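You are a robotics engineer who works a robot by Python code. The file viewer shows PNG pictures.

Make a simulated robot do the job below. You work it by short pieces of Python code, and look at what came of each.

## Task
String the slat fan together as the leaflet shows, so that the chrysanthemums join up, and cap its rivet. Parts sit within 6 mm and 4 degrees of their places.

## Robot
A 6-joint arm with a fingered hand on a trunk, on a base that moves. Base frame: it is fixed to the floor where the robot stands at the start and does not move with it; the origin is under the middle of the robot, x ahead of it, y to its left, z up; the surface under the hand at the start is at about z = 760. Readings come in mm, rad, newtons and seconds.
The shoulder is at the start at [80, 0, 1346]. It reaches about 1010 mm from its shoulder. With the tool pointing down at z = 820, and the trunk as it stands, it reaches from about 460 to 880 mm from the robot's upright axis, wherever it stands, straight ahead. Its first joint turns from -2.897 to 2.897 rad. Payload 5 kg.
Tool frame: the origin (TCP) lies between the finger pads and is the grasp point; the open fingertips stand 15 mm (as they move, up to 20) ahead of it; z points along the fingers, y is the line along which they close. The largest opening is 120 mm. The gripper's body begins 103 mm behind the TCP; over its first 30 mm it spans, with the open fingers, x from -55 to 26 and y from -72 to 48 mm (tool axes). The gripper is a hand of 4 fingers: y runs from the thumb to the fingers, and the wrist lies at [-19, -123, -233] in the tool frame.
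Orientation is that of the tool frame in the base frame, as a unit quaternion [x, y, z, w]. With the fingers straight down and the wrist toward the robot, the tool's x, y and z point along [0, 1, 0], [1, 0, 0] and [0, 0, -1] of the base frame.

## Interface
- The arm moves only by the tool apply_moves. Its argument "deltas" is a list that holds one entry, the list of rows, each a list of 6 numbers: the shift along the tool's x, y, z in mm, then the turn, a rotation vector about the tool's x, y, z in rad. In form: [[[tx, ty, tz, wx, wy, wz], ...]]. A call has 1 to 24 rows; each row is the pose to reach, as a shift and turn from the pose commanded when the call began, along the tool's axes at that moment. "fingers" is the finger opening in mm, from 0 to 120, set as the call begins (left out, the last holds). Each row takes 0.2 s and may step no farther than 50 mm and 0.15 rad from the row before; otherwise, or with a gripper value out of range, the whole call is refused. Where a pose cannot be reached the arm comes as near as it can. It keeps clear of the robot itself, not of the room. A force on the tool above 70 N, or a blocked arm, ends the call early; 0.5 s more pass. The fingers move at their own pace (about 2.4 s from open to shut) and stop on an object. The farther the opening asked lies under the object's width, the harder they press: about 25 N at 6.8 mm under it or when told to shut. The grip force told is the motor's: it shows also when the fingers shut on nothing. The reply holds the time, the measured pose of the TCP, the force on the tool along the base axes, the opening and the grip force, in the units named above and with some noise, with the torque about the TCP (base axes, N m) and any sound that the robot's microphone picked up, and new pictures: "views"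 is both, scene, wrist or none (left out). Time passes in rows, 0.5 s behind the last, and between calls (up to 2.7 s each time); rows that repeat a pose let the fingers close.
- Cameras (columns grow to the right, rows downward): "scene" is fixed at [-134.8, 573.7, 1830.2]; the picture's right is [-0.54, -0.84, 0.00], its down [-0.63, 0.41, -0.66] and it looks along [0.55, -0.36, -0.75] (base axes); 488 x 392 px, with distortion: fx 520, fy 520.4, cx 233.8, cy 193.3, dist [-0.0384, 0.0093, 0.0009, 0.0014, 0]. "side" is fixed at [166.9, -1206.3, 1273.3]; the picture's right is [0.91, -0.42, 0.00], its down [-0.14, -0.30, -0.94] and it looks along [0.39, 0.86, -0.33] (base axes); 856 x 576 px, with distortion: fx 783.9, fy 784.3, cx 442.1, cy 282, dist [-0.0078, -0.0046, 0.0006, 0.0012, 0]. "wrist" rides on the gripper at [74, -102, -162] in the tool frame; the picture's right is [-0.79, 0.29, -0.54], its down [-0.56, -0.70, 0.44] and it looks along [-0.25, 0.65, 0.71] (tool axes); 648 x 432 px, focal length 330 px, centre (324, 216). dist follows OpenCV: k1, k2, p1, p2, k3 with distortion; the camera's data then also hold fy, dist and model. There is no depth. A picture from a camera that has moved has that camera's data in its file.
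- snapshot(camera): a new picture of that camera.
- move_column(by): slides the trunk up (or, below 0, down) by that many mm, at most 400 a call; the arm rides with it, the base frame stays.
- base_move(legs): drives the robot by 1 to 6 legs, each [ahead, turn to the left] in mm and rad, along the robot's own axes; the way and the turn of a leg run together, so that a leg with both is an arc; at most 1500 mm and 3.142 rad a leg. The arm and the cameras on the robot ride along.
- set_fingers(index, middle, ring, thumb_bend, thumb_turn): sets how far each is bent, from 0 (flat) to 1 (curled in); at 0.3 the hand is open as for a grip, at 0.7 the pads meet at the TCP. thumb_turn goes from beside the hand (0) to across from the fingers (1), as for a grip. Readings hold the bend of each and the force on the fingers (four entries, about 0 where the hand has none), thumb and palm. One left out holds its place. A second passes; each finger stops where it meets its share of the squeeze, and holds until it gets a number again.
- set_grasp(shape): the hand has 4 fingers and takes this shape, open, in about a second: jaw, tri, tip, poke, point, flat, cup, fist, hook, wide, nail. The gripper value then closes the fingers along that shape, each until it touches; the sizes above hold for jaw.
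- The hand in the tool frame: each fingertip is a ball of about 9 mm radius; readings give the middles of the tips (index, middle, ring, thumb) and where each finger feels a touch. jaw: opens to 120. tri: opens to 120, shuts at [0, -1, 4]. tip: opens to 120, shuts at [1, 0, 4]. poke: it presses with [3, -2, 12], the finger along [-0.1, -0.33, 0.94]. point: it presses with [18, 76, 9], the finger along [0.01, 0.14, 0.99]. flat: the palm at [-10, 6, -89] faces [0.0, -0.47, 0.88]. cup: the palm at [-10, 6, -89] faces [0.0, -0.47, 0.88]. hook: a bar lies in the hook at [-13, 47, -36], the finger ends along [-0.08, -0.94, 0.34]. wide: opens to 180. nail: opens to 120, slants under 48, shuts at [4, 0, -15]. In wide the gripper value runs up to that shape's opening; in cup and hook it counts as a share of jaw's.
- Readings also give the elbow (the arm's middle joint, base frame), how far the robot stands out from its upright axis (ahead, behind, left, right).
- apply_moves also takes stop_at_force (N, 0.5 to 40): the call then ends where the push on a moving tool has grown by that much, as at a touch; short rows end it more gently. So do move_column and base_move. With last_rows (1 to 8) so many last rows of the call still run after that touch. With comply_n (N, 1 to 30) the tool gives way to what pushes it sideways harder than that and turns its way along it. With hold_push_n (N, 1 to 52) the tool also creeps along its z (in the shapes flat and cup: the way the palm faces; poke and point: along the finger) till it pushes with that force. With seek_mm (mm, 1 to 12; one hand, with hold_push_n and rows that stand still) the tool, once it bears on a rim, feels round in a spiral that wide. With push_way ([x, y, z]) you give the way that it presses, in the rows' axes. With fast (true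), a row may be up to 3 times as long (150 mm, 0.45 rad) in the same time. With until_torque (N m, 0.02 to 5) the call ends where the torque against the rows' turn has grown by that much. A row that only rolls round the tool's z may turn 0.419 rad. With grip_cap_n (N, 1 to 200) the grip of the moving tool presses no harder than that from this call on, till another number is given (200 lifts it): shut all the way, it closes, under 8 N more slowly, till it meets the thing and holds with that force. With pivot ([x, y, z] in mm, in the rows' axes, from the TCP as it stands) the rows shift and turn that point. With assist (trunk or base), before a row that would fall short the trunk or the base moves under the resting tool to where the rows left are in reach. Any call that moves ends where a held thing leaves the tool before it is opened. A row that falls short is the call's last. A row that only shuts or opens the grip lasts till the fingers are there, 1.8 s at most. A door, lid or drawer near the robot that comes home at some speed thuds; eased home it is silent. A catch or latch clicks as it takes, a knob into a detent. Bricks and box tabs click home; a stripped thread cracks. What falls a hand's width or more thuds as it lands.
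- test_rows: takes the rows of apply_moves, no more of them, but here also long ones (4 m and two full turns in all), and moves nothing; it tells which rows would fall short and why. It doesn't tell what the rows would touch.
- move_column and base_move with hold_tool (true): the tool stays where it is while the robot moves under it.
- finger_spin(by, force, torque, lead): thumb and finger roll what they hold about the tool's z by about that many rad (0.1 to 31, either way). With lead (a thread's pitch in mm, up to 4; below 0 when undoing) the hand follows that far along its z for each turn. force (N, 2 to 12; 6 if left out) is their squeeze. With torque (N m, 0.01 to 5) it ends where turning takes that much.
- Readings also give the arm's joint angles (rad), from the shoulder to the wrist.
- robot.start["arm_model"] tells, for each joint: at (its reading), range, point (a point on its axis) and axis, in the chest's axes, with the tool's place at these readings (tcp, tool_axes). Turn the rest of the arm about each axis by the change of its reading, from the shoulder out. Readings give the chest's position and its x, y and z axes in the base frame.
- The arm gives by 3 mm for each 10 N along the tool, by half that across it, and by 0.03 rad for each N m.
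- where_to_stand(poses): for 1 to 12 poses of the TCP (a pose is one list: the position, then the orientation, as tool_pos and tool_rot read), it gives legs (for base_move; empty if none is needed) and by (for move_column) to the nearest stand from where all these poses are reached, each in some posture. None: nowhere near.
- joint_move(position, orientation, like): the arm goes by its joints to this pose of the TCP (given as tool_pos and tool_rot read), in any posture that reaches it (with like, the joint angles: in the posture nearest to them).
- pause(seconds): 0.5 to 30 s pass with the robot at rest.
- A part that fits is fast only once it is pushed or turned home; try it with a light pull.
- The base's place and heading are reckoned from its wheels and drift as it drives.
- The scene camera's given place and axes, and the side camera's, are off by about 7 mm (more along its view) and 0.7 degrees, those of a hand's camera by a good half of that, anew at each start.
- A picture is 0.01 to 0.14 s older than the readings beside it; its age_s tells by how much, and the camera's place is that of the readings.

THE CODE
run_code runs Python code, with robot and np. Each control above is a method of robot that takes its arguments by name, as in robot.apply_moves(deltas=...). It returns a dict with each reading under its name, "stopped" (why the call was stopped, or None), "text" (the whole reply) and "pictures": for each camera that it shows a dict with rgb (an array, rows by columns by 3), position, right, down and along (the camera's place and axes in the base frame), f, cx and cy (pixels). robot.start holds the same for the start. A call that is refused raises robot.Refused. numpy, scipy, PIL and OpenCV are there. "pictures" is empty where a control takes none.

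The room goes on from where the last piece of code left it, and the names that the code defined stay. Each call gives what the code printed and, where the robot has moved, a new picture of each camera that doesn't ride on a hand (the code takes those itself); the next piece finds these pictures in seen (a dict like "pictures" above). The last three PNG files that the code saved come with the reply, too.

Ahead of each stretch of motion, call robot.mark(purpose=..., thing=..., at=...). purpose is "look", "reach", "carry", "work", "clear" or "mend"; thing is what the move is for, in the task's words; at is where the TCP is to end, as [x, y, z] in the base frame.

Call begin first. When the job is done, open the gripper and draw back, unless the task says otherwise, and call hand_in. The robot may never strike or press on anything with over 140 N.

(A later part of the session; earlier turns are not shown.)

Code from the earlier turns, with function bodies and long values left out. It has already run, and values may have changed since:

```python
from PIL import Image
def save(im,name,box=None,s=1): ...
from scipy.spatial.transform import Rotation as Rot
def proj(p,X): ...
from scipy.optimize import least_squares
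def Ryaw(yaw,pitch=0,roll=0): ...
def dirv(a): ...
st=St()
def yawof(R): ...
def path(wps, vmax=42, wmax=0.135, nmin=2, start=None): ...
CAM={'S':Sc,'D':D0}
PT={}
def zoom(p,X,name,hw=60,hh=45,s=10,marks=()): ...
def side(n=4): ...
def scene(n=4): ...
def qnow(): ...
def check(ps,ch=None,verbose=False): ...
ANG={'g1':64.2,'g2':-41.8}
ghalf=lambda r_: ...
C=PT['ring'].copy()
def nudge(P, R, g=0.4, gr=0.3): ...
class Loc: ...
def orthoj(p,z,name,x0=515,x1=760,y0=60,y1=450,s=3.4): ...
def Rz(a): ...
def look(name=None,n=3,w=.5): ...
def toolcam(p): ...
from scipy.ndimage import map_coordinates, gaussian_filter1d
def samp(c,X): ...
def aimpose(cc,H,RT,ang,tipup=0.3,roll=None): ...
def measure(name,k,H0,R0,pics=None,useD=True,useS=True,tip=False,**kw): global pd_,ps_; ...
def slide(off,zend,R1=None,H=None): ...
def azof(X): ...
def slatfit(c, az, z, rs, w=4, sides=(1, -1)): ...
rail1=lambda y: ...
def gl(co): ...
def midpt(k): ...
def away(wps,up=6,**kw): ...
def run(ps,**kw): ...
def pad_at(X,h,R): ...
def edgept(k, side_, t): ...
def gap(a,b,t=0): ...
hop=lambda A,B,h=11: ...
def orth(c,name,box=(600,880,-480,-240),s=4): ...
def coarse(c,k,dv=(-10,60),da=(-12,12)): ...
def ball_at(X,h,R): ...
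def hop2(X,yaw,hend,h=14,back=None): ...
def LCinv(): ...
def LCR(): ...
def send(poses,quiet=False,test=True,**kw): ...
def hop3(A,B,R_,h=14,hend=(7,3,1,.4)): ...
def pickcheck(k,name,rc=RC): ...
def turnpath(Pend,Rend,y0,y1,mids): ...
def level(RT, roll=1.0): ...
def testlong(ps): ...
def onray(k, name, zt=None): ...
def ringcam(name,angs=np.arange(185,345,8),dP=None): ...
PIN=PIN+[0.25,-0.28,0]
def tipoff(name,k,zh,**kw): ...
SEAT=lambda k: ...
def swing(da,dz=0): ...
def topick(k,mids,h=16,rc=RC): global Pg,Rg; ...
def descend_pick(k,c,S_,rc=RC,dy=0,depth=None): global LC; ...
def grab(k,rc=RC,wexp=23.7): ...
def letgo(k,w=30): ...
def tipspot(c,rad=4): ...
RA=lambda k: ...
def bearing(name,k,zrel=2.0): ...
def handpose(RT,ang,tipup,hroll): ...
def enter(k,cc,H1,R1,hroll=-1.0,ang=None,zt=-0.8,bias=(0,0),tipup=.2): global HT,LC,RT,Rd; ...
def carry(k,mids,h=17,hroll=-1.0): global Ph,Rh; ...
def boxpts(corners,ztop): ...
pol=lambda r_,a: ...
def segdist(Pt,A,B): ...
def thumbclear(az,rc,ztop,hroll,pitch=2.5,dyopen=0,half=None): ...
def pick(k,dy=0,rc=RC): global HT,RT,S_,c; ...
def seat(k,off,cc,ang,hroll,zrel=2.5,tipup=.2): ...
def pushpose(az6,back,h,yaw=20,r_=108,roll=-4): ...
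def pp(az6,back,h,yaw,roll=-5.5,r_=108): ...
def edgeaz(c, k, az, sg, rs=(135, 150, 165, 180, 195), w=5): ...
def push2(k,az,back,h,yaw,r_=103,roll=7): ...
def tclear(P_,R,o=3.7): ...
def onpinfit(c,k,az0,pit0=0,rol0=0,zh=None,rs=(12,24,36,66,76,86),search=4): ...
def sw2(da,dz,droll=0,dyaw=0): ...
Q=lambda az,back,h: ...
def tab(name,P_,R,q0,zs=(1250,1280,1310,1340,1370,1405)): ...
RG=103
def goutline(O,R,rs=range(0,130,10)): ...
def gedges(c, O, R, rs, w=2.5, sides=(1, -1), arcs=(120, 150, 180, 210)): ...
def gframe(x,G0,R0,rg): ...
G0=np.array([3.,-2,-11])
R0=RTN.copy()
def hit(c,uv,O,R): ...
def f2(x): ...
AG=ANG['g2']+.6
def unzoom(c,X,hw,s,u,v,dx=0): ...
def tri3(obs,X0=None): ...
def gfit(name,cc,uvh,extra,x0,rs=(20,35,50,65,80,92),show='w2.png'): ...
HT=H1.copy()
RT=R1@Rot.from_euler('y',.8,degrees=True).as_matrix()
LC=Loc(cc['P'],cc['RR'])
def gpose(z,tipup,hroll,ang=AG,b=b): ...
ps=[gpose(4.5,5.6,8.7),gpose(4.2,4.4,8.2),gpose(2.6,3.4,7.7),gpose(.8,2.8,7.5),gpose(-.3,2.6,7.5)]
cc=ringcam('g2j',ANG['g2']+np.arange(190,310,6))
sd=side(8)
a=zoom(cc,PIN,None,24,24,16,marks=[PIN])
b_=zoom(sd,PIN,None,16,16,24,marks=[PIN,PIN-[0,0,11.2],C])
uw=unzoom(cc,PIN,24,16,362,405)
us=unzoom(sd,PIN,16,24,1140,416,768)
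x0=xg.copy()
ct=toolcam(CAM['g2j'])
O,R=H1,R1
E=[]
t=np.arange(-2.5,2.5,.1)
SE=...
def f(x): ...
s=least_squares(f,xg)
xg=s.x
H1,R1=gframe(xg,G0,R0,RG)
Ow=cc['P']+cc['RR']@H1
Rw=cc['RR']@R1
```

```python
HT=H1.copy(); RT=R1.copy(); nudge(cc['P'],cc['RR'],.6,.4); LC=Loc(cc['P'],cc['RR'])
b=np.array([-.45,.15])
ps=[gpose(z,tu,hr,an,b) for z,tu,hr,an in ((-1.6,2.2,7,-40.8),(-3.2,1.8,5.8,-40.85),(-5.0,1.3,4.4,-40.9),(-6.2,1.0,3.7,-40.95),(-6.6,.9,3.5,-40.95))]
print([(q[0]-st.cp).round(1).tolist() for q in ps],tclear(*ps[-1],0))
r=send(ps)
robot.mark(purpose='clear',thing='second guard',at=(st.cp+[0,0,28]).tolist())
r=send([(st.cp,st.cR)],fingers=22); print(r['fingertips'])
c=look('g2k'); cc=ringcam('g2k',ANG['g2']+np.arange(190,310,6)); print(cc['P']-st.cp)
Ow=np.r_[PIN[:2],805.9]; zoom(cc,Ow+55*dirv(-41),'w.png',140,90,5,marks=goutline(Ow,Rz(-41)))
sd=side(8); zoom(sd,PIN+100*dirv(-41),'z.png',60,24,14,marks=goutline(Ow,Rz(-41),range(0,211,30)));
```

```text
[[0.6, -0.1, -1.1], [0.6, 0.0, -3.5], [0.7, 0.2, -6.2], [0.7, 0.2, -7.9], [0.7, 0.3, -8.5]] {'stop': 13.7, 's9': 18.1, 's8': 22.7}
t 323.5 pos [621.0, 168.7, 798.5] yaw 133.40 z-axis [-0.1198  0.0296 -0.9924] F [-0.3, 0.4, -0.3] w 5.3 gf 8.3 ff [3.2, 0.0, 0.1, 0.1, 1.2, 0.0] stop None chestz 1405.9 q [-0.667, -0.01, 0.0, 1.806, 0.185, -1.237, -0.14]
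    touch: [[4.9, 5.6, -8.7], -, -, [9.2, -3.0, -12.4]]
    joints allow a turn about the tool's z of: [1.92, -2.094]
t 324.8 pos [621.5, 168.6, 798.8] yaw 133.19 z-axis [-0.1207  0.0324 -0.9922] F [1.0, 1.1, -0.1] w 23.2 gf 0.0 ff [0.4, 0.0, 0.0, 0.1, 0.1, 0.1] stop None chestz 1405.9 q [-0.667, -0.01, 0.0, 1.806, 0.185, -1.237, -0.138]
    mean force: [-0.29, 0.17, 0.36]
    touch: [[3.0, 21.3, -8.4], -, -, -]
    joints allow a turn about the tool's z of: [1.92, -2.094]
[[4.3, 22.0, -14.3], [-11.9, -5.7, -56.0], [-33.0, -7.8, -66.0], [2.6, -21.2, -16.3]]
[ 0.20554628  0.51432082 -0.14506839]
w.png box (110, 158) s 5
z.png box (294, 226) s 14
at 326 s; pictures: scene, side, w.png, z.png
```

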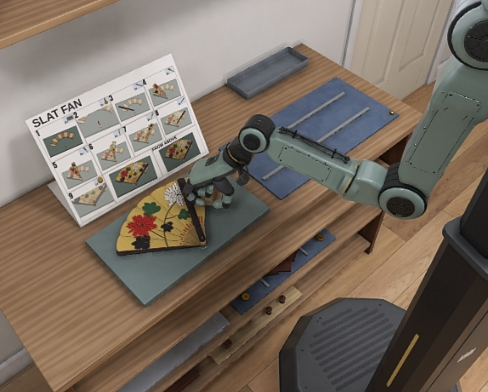

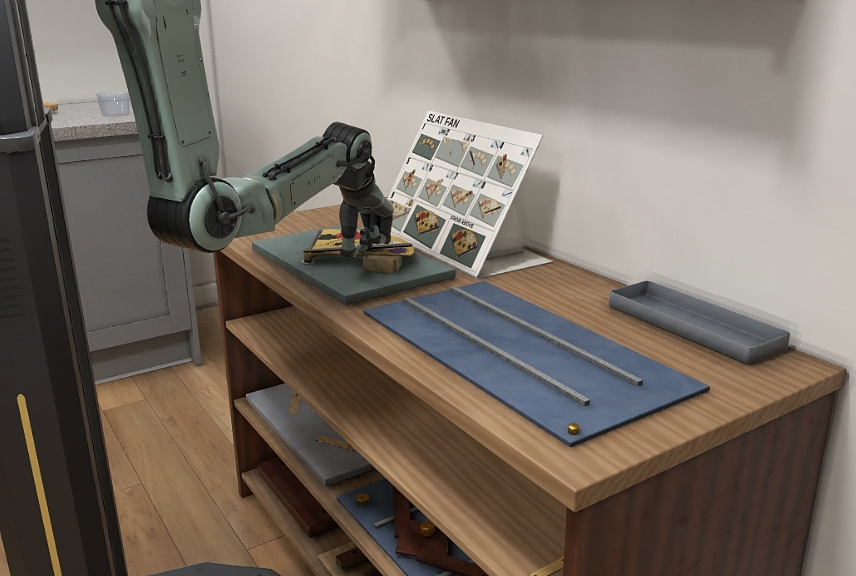

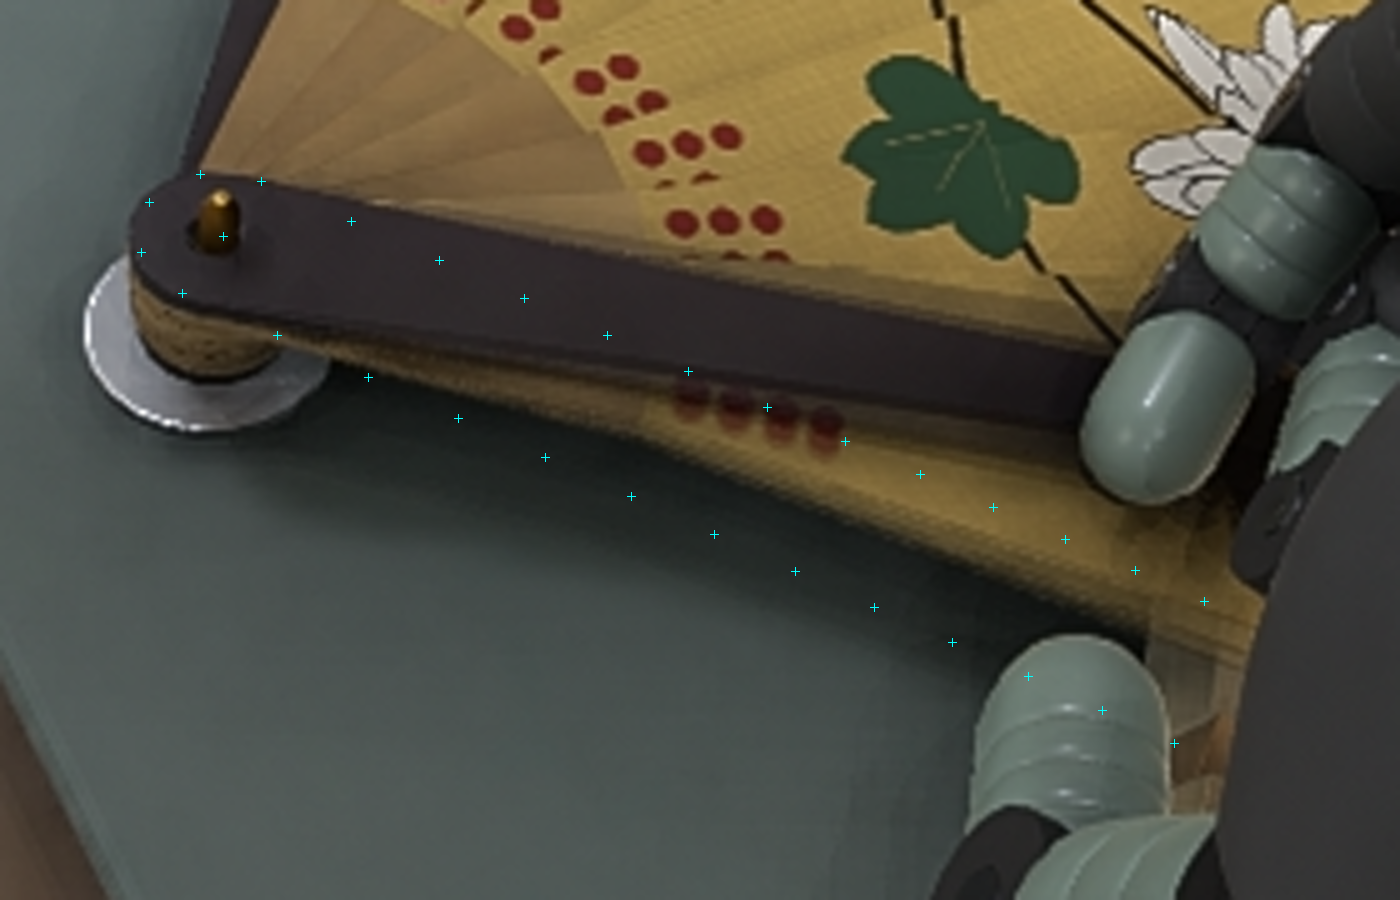

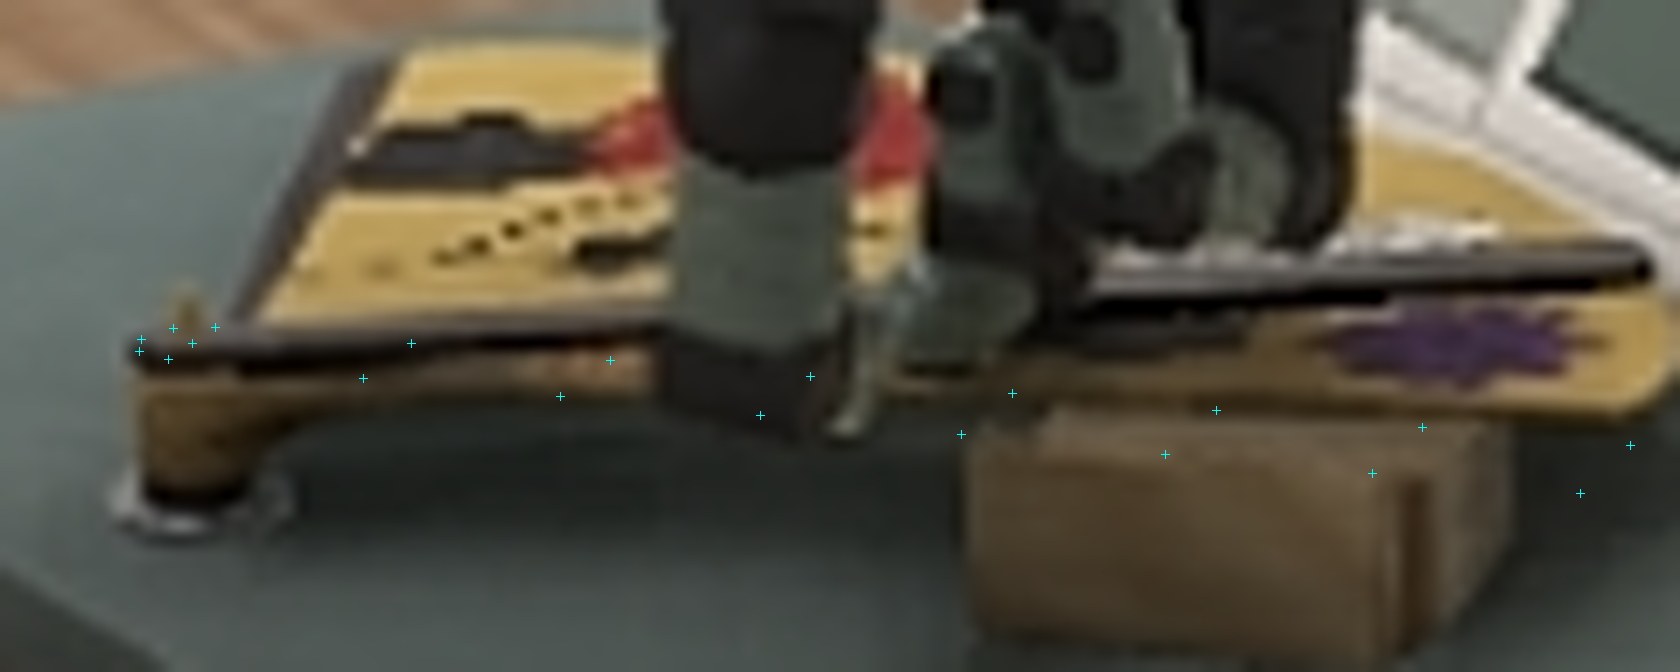

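```python
c=look('g2l'); cc=ringcam('g2l',ANG['g2']+np.arange(190,310,6)); print(cc['P']-st.cp)
save(c['rgb'],'w.png',(60,120,420,400),4); orthoj(cc,SEAT(8),'o.png')
sd=side(8); sc=scene(8); a=zoom(sd,PIN+100*dirv(-30),None,66,28,12); b=zoom(sc,C+100*dirv(0),None,66,55,12)
Image.fromarray(np.vstack([a,b[:1000]])).save('z.png')
```

```text
[-0.49636787  0.38862203 -0.3888681 ]
at 326 s; pictures: w.png, o.png, z.png
```

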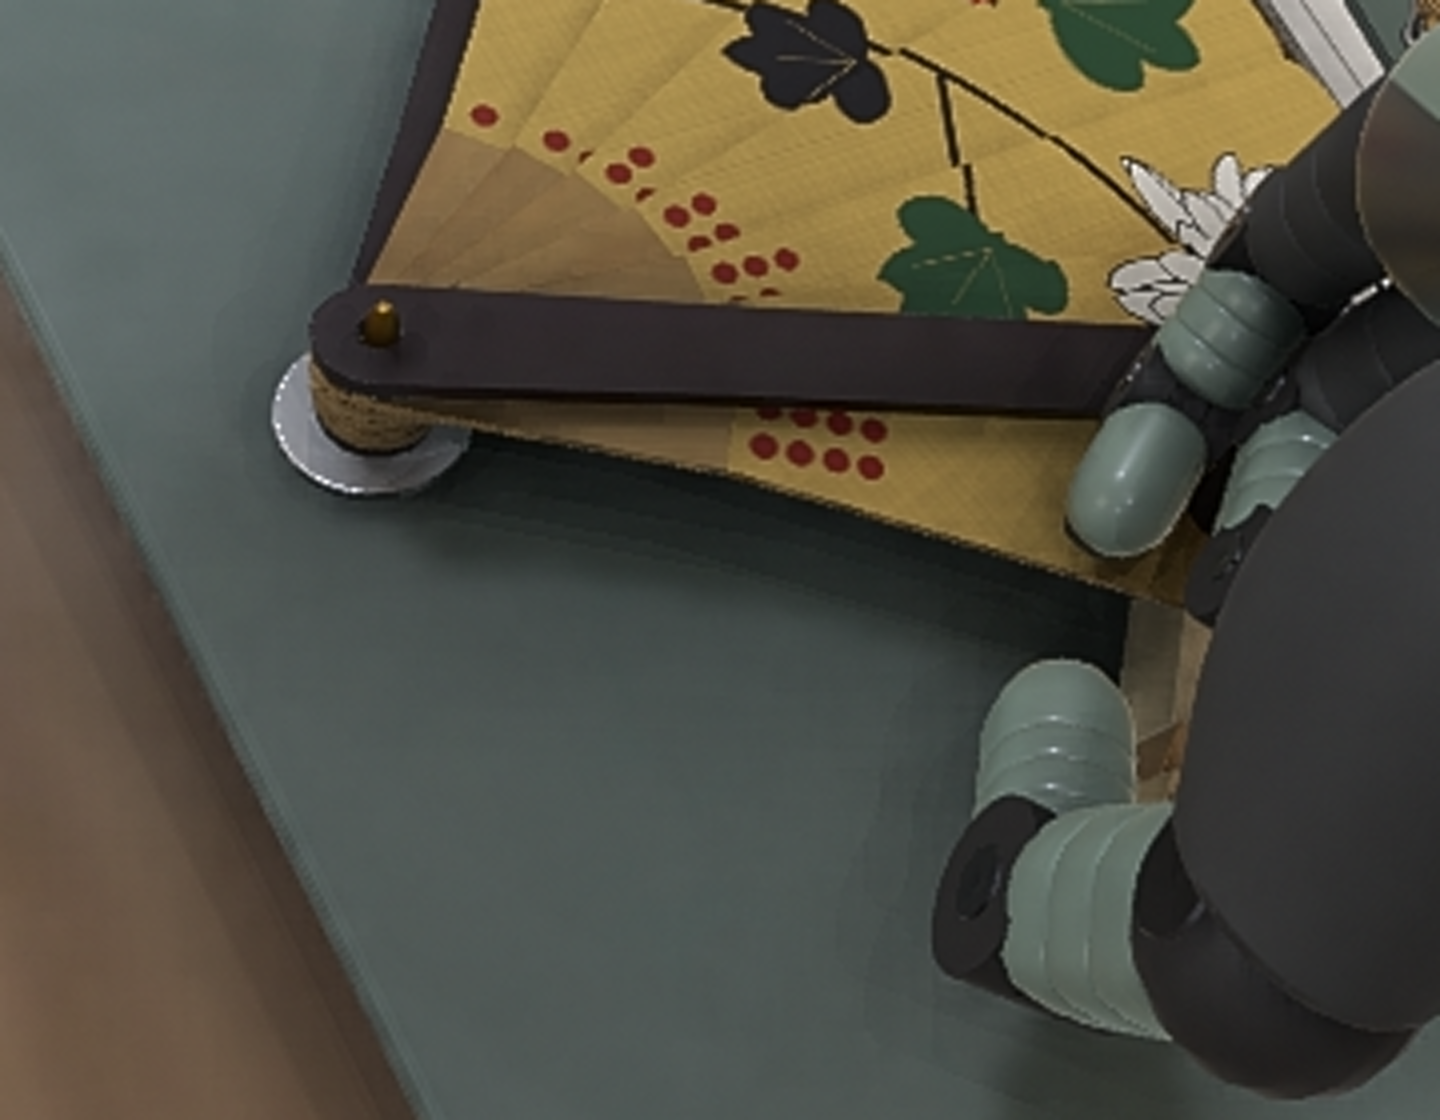

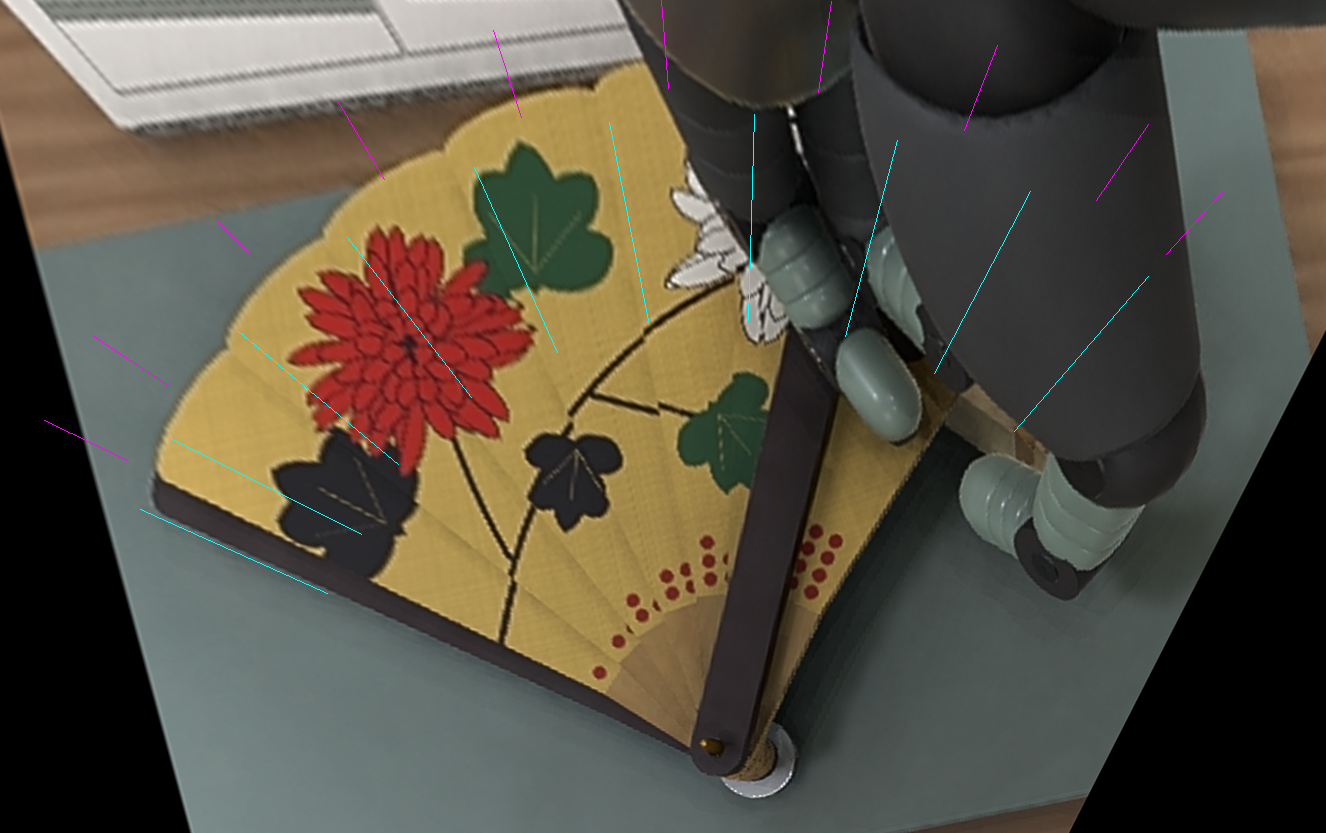

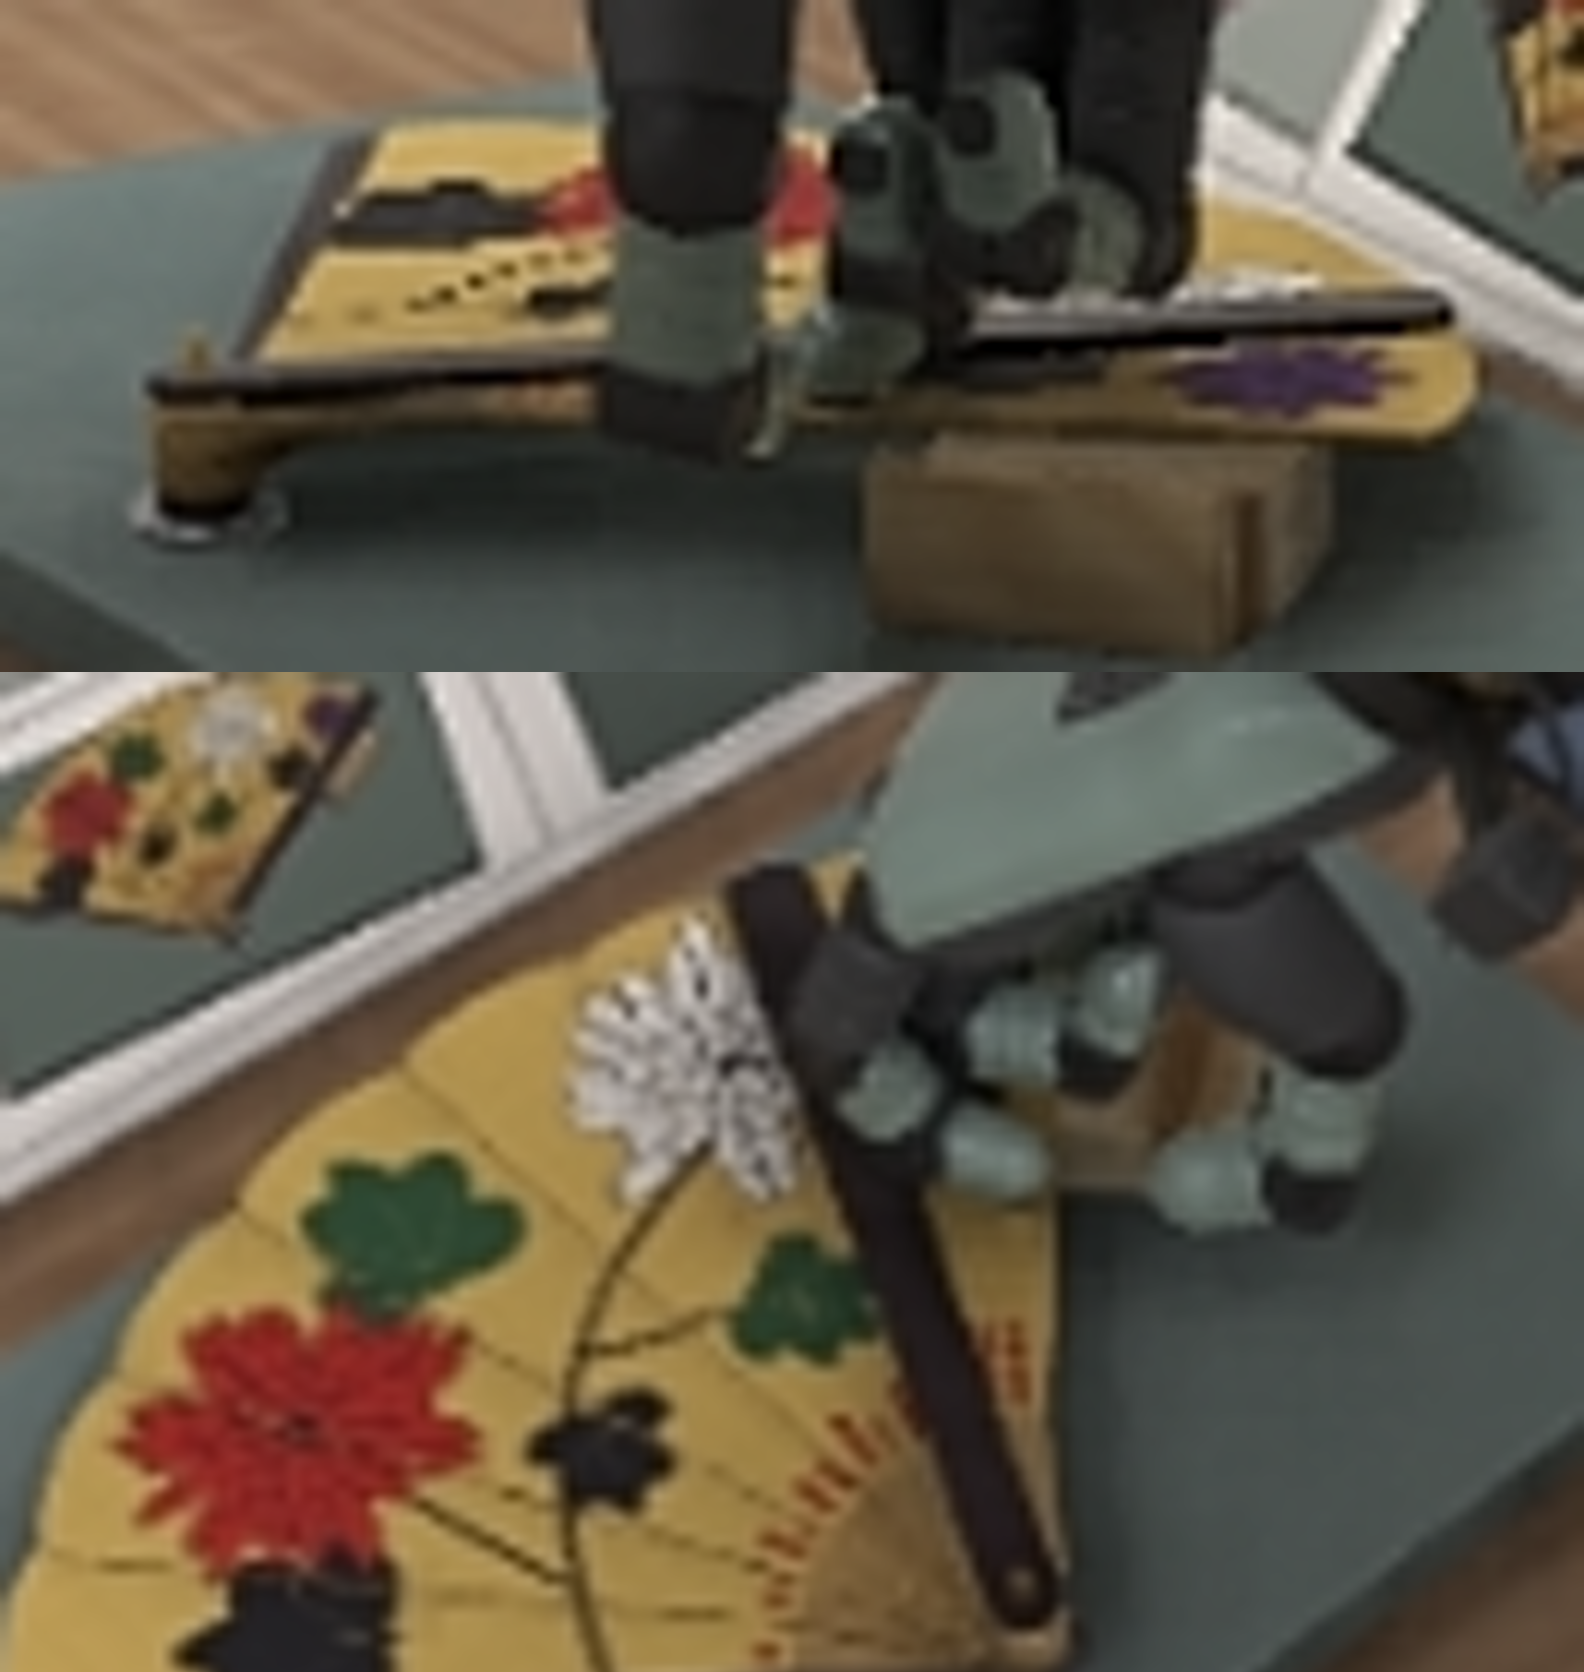

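```python
(O8,R8),x8=onpinfit(cc,8,-25.3,0,0,search=2.4)
def gaz(c,az0,z=805.9,rs=(30,45,60,75,90),sg=1,w=4):
    t=np.arange(-w,w,.1); out=[]
    for r_ in rs:
        X=np.r_[PIN[:2],z]+np.array([[Rz(az0)@[r_+d,sg*(ghalf(r_)+.15+u),0] for u in t] for d in (-2,-1,0,1,2)]); g=gaussian_filter1d(samp(c,X).mean(0)[:,0],4,order=1); out.append(sg*t[np.argmax(g)])
    return np.round(out,1),np.round(az0+np.degrees(np.array(out)/np.array(rs)),1)
print(gaz(cc,-15.5)); sc=scene(8); print('scene left',gaz(sc,-15.5,rs=(60,100,140,170,190),w=6),'right',gaz(sc,-15.5,rs=(60,80,190),sg=-1,w=6))
zoom(cc,np.r_[PIN[:2],805.9]+55*dirv(-15.5),'w.png',140,90,5,marks=goutline(np.r_[PIN[:2],805.9],Rz(-15.5)));
zoom(sd,PIN+100*dirv(-30),'z.png',66,28,12,marks=goutline(np.r_[PIN[:2],805.9],Rz(-15.5),range(0,211,30)));
```

```text
onpin az,pitch,roll,dxyz [-25.82   0.16   2.11  -0.05   0.38   0.26] sd [0.36 0.61 1.74] cost 2.4 5 3
(array([0.7, 1.2, 1.6, 1.8, 2.1]), array([-14.2, -14. , -14. , -14.1, -14.2]))
scene left (array([2.7, 3.5, 4.7, 5.3, 5.2]), array([-12.9, -13.5, -13.6, -13.7, -13.9])) right (array([ 2.2,  4.5, -3.7]), array([-13.4, -12.3, -16.6]))
w.png box (117, 121) s 5
z.png box (291, 219) s 12
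at 326 s; pictures: w.png, z.png
```

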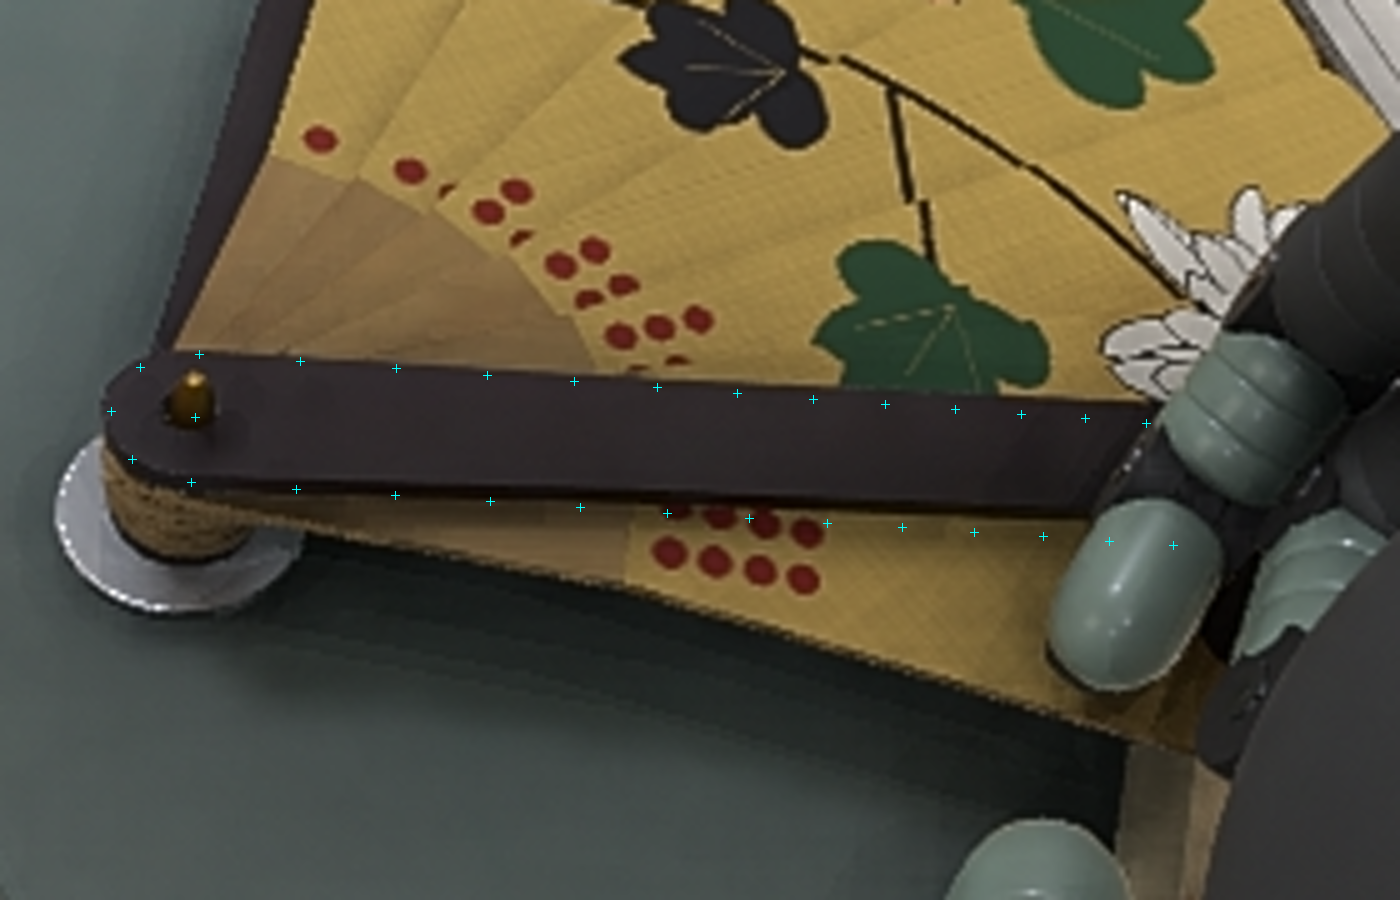

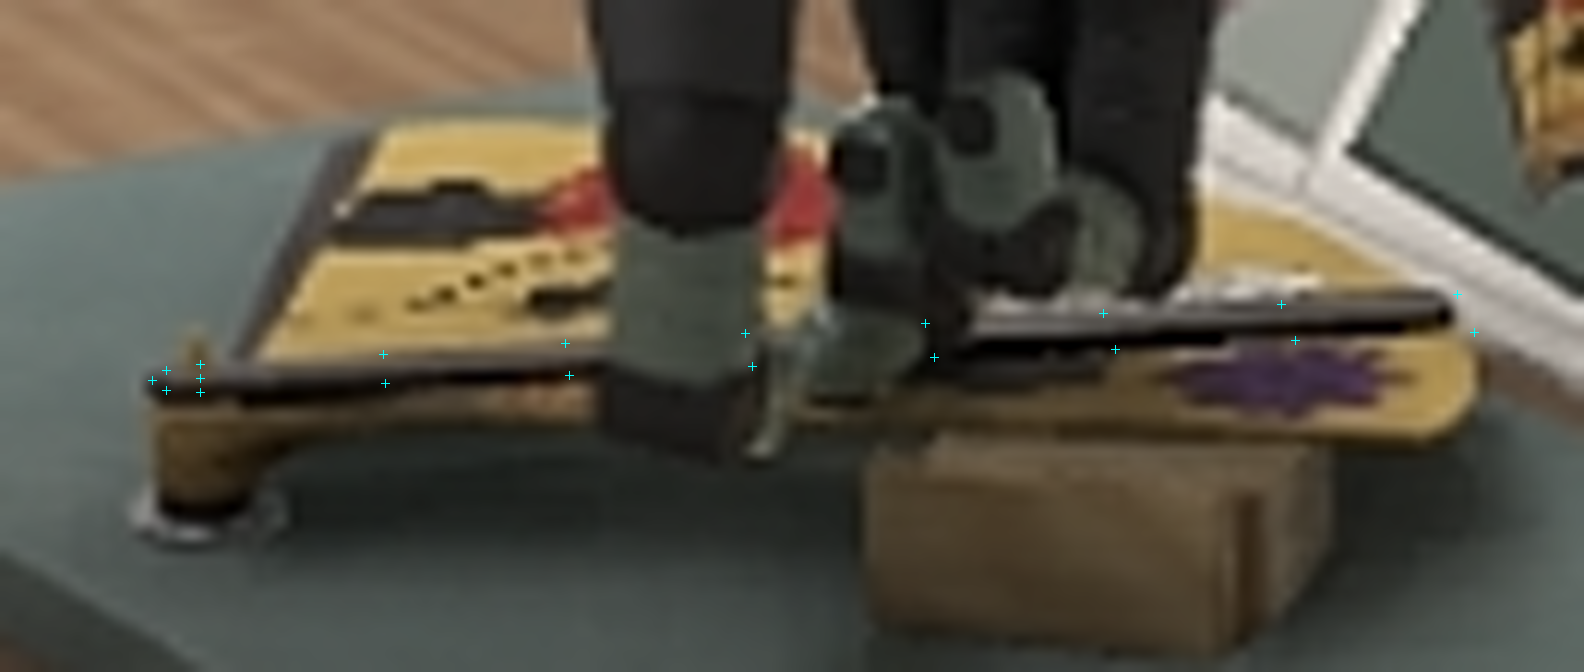

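```python
nudge(cc['P'],cc['RR'],.6,.4); LC=Loc(cc['P'],cc['RR'])
NI=np.array([4.3,16.2,-6.9])
def Q3raw(phi,z,r_=100,roll=6):
    R=Ryaw(phi+175,0,roll); X=np.r_[(PIN+r_*dirv(phi))[:2],z]; return X-R@NI,R
Q3=lambda *a,**k: LC(*Q3raw(*a,**k))
for ph,z in ((-5,802.2),(-25.6,801.2),(-30,803.4),(-34.8,803.4)): print(ph,Q3(ph,z)[0].round(1),tclear(*Q3(ph,z),0))
robot.mark(purpose='mend',thing='second guard',at=Q3(-34.8,803.4)[0].tolist())
s0=(st.cp+[0,0,3],st.cR.copy()); s1=(st.cp+[0,0,9],st.cR.copy())
ps=[s0,s1]+path([Q3(-20,815),Q3(-6,813.5),Q3(-4.6,809.5)],start=s1,vmax=16,wmax=.11); print(len(ps)); check(ps)
r=send(ps)
c=look('n1'); cc=ringcam('n1',-10+np.arange(170,300,6)); print(cc['P']-st.cp,r['fingertips'])
N=cc['P']+cc['RR']@NI; N0=N.copy(); N0[2]=802.2; print(N,azof(N),gaz(cc,-14))
zoom(cc,N-40*dirv(-10),'w.png',150,100,5,marks=[N,N0]+goutline(np.r_[PIN[:2],805.9],Rz(-14)))
sd=side(8); zoom(sd,PIN+100*dirv(-30),'z.png',66,28,12);
```

```text
-5 [641.2 210.6 797.2] {'stop': 14.2, 's9': 13.8, 's8': 13.2}
-25.6 [625.6 176.8 796.2] {'stop': 9.0, 's9': 13.5, 's8': 16.1}
-30 [620.7 170.4 798.4] {'stop': 12.1, 's9': 16.5, 's8': 21.0}
-34.8 [614.9 163.9 798.4] {'stop': 14.8, 's9': 21.1, 's8': 27.0}
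10
max err 0.0 qmin [-0.67 -0.01  1.58  0.18 -1.4  -0.8 ] qmax [-0.66  0.2   1.83  0.39 -1.24 -0.13]
t 328.3 pos [641.9, 210.2, 803.8] yaw 170.24 z-axis [-0.0151 -0.1069 -0.9942] F [0.2, 0.0, 1.0] w 23.2 gf 0.1 ff [0.1, 0.0, 0.1, 0.0, 0.0, 0.0] stop None chestz 1405.9 q [-0.667, 0.202, 0.0, 1.585, 0.382, -1.407, -0.796]
    joints allow a turn about the tool's z of: [3.316, -1.745]
[ 0.05588602 -1.16556669 -0.55544296] [[3.3, 21.6, -14.9], [-11.9, -4.2, -55.6], [-33.0, -7.8, -66.0], [2.6, -21.2, -16.3]]
[640.03304039 227.50588387 809.05283912] -5.485350283213246 (array([-0.1, -0.1, -0.2, -0.1,  0. ]), array([-14.2, -14.1, -14.2, -14.1, -14. ]))
w.png box (128, 119) s 5
z.png box (291, 219) s 12
at 328 s; pictures: scene, side, w.png, z.png
```

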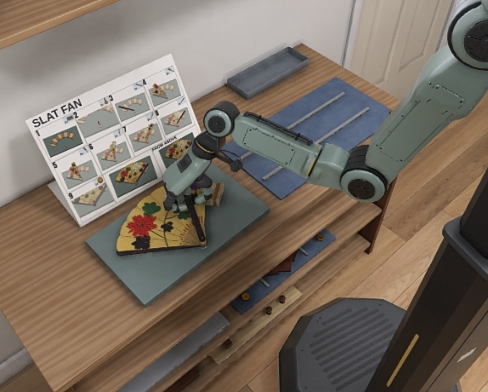

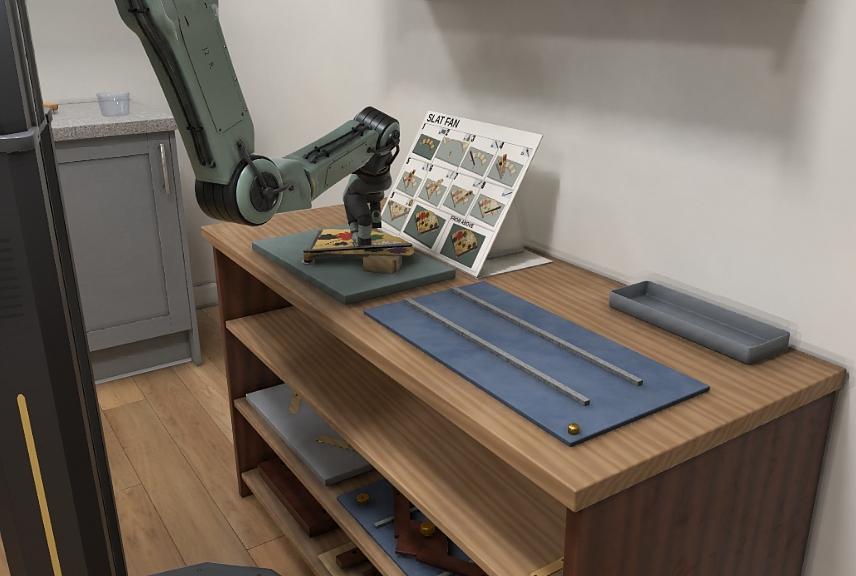

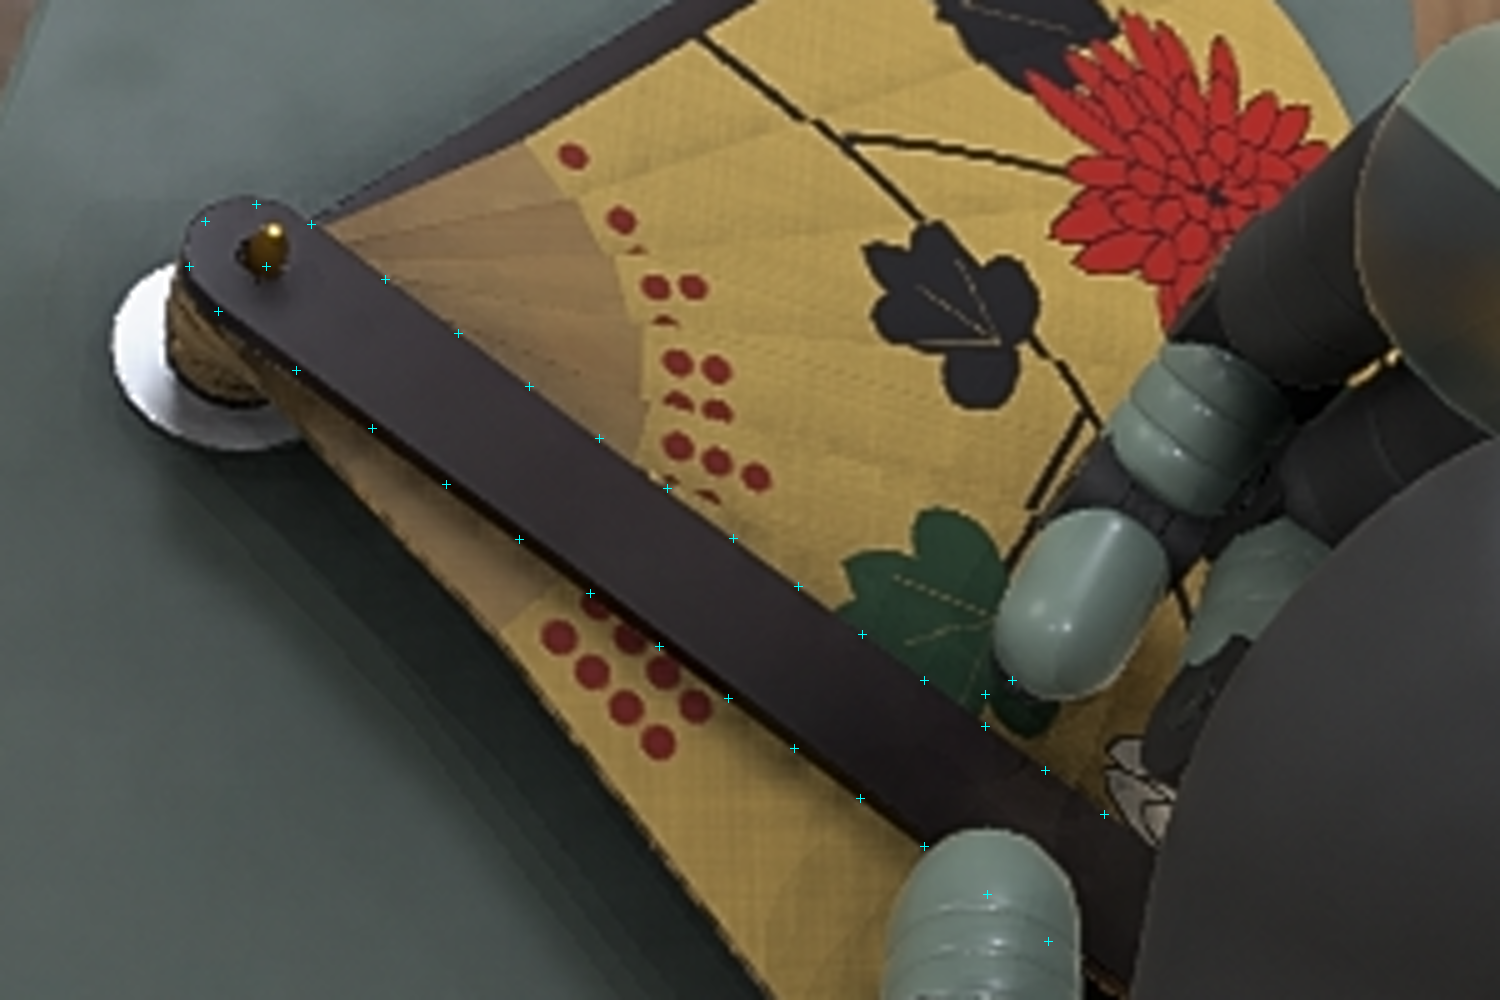

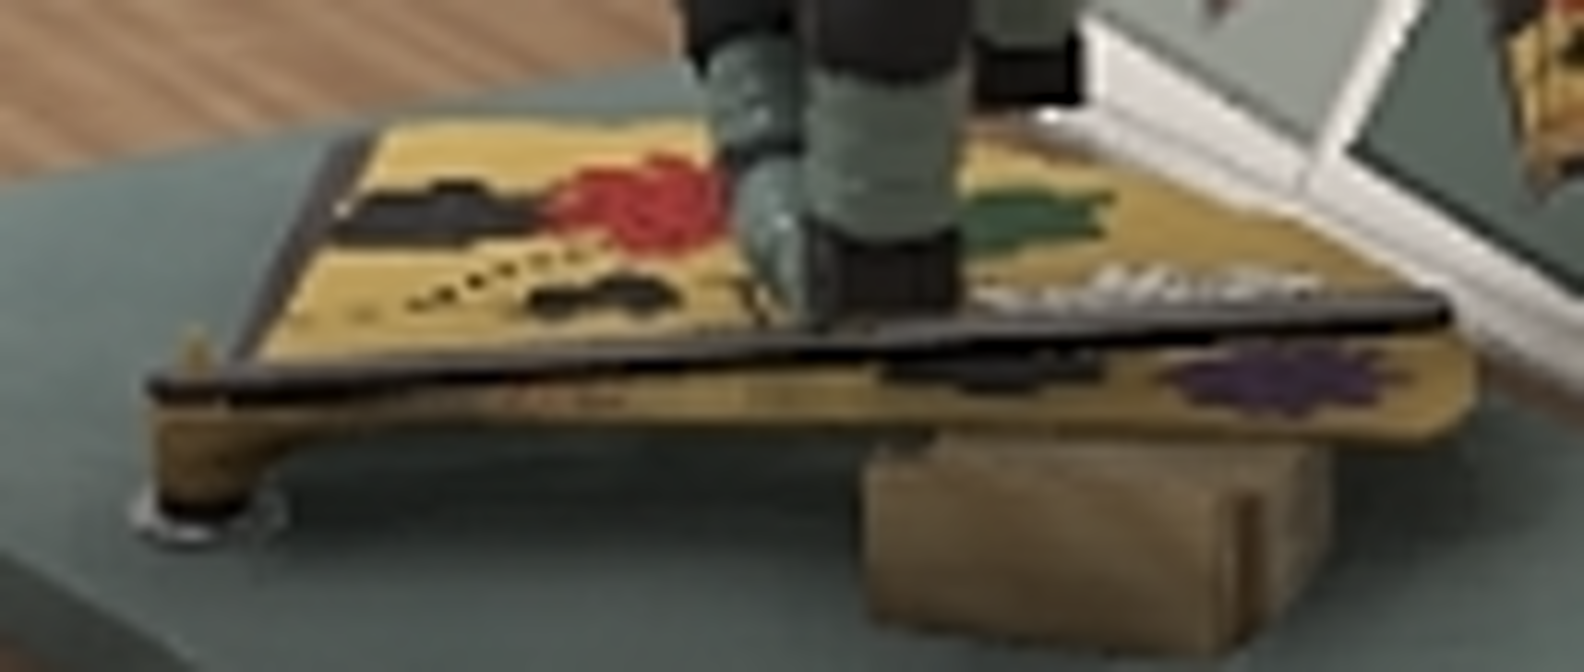

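```python
nudge(cc['P'],cc['RR'],.4,.3); LC=Loc(cc['P'],cc['RR'])
ps=[Q3(-5.4,806),Q3(-5.7,803.2),Q3(-6.8,802.3)]+[Q3(a,z) for a,z in ((-8.6,802.2),(-10.6,802.2),(-12.8,802.2),(-15,802.1),(-17,801.5),(-19,801.3),(-21,801.3),(-22.8,801.3),(-24.2,801.3),(-24.9,801.3))]
r=send(ps,stop_at_force=5)
c=look('n2'); cc=ringcam('n2',-30+np.arange(170,300,6)); print(cc['P']-st.cp,r['fingertips'])
N=cc['P']+cc['RR']@NI; print(N,azof(N),gaz(cc,-31))
save(c['rgb'],'w.png',(60,120,420,400),4); orthoj(cc,SEAT(8),'o.png')
sd=side(8); zoom(sd,PIN+100*dirv(-30),'z.png',66,28,12);
```

```text
t 331.3 pos [627.5, 177.8, 797.5] yaw 150.16 z-axis [-0.0526 -0.0811 -0.9953] F [-0.4, 0.4, -0.1] w 23.2 gf 0.0 ff [0.1, 0.0, 0.1, 0.0, 0.0, 0.0] stop None chestz 1406.0 q [-0.675, 0.061, 0.0, 1.738, 0.239, -1.306, -0.447]
    joints allow a turn about the tool's z of: [2.094, -2.618]
[0.56249185 0.25613959 0.53087783] [[3.3, 21.6, -14.9], [-12.2, -4.7, -56.3], [-33.0, -7.8, -66.0], [2.6, -21.2, -16.3]]
[631.31436563 195.63776183 802.29909177] -24.395365466723863 (array([-0.4, -0.5, -0.4, -0.2,  0. ]), array([-31.8, -31.6, -31.4, -31.2, -31. ]))
z.png box (291, 219) s 12
at 336 s; pictures: scene, side, w.png, o.png, z.png
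```

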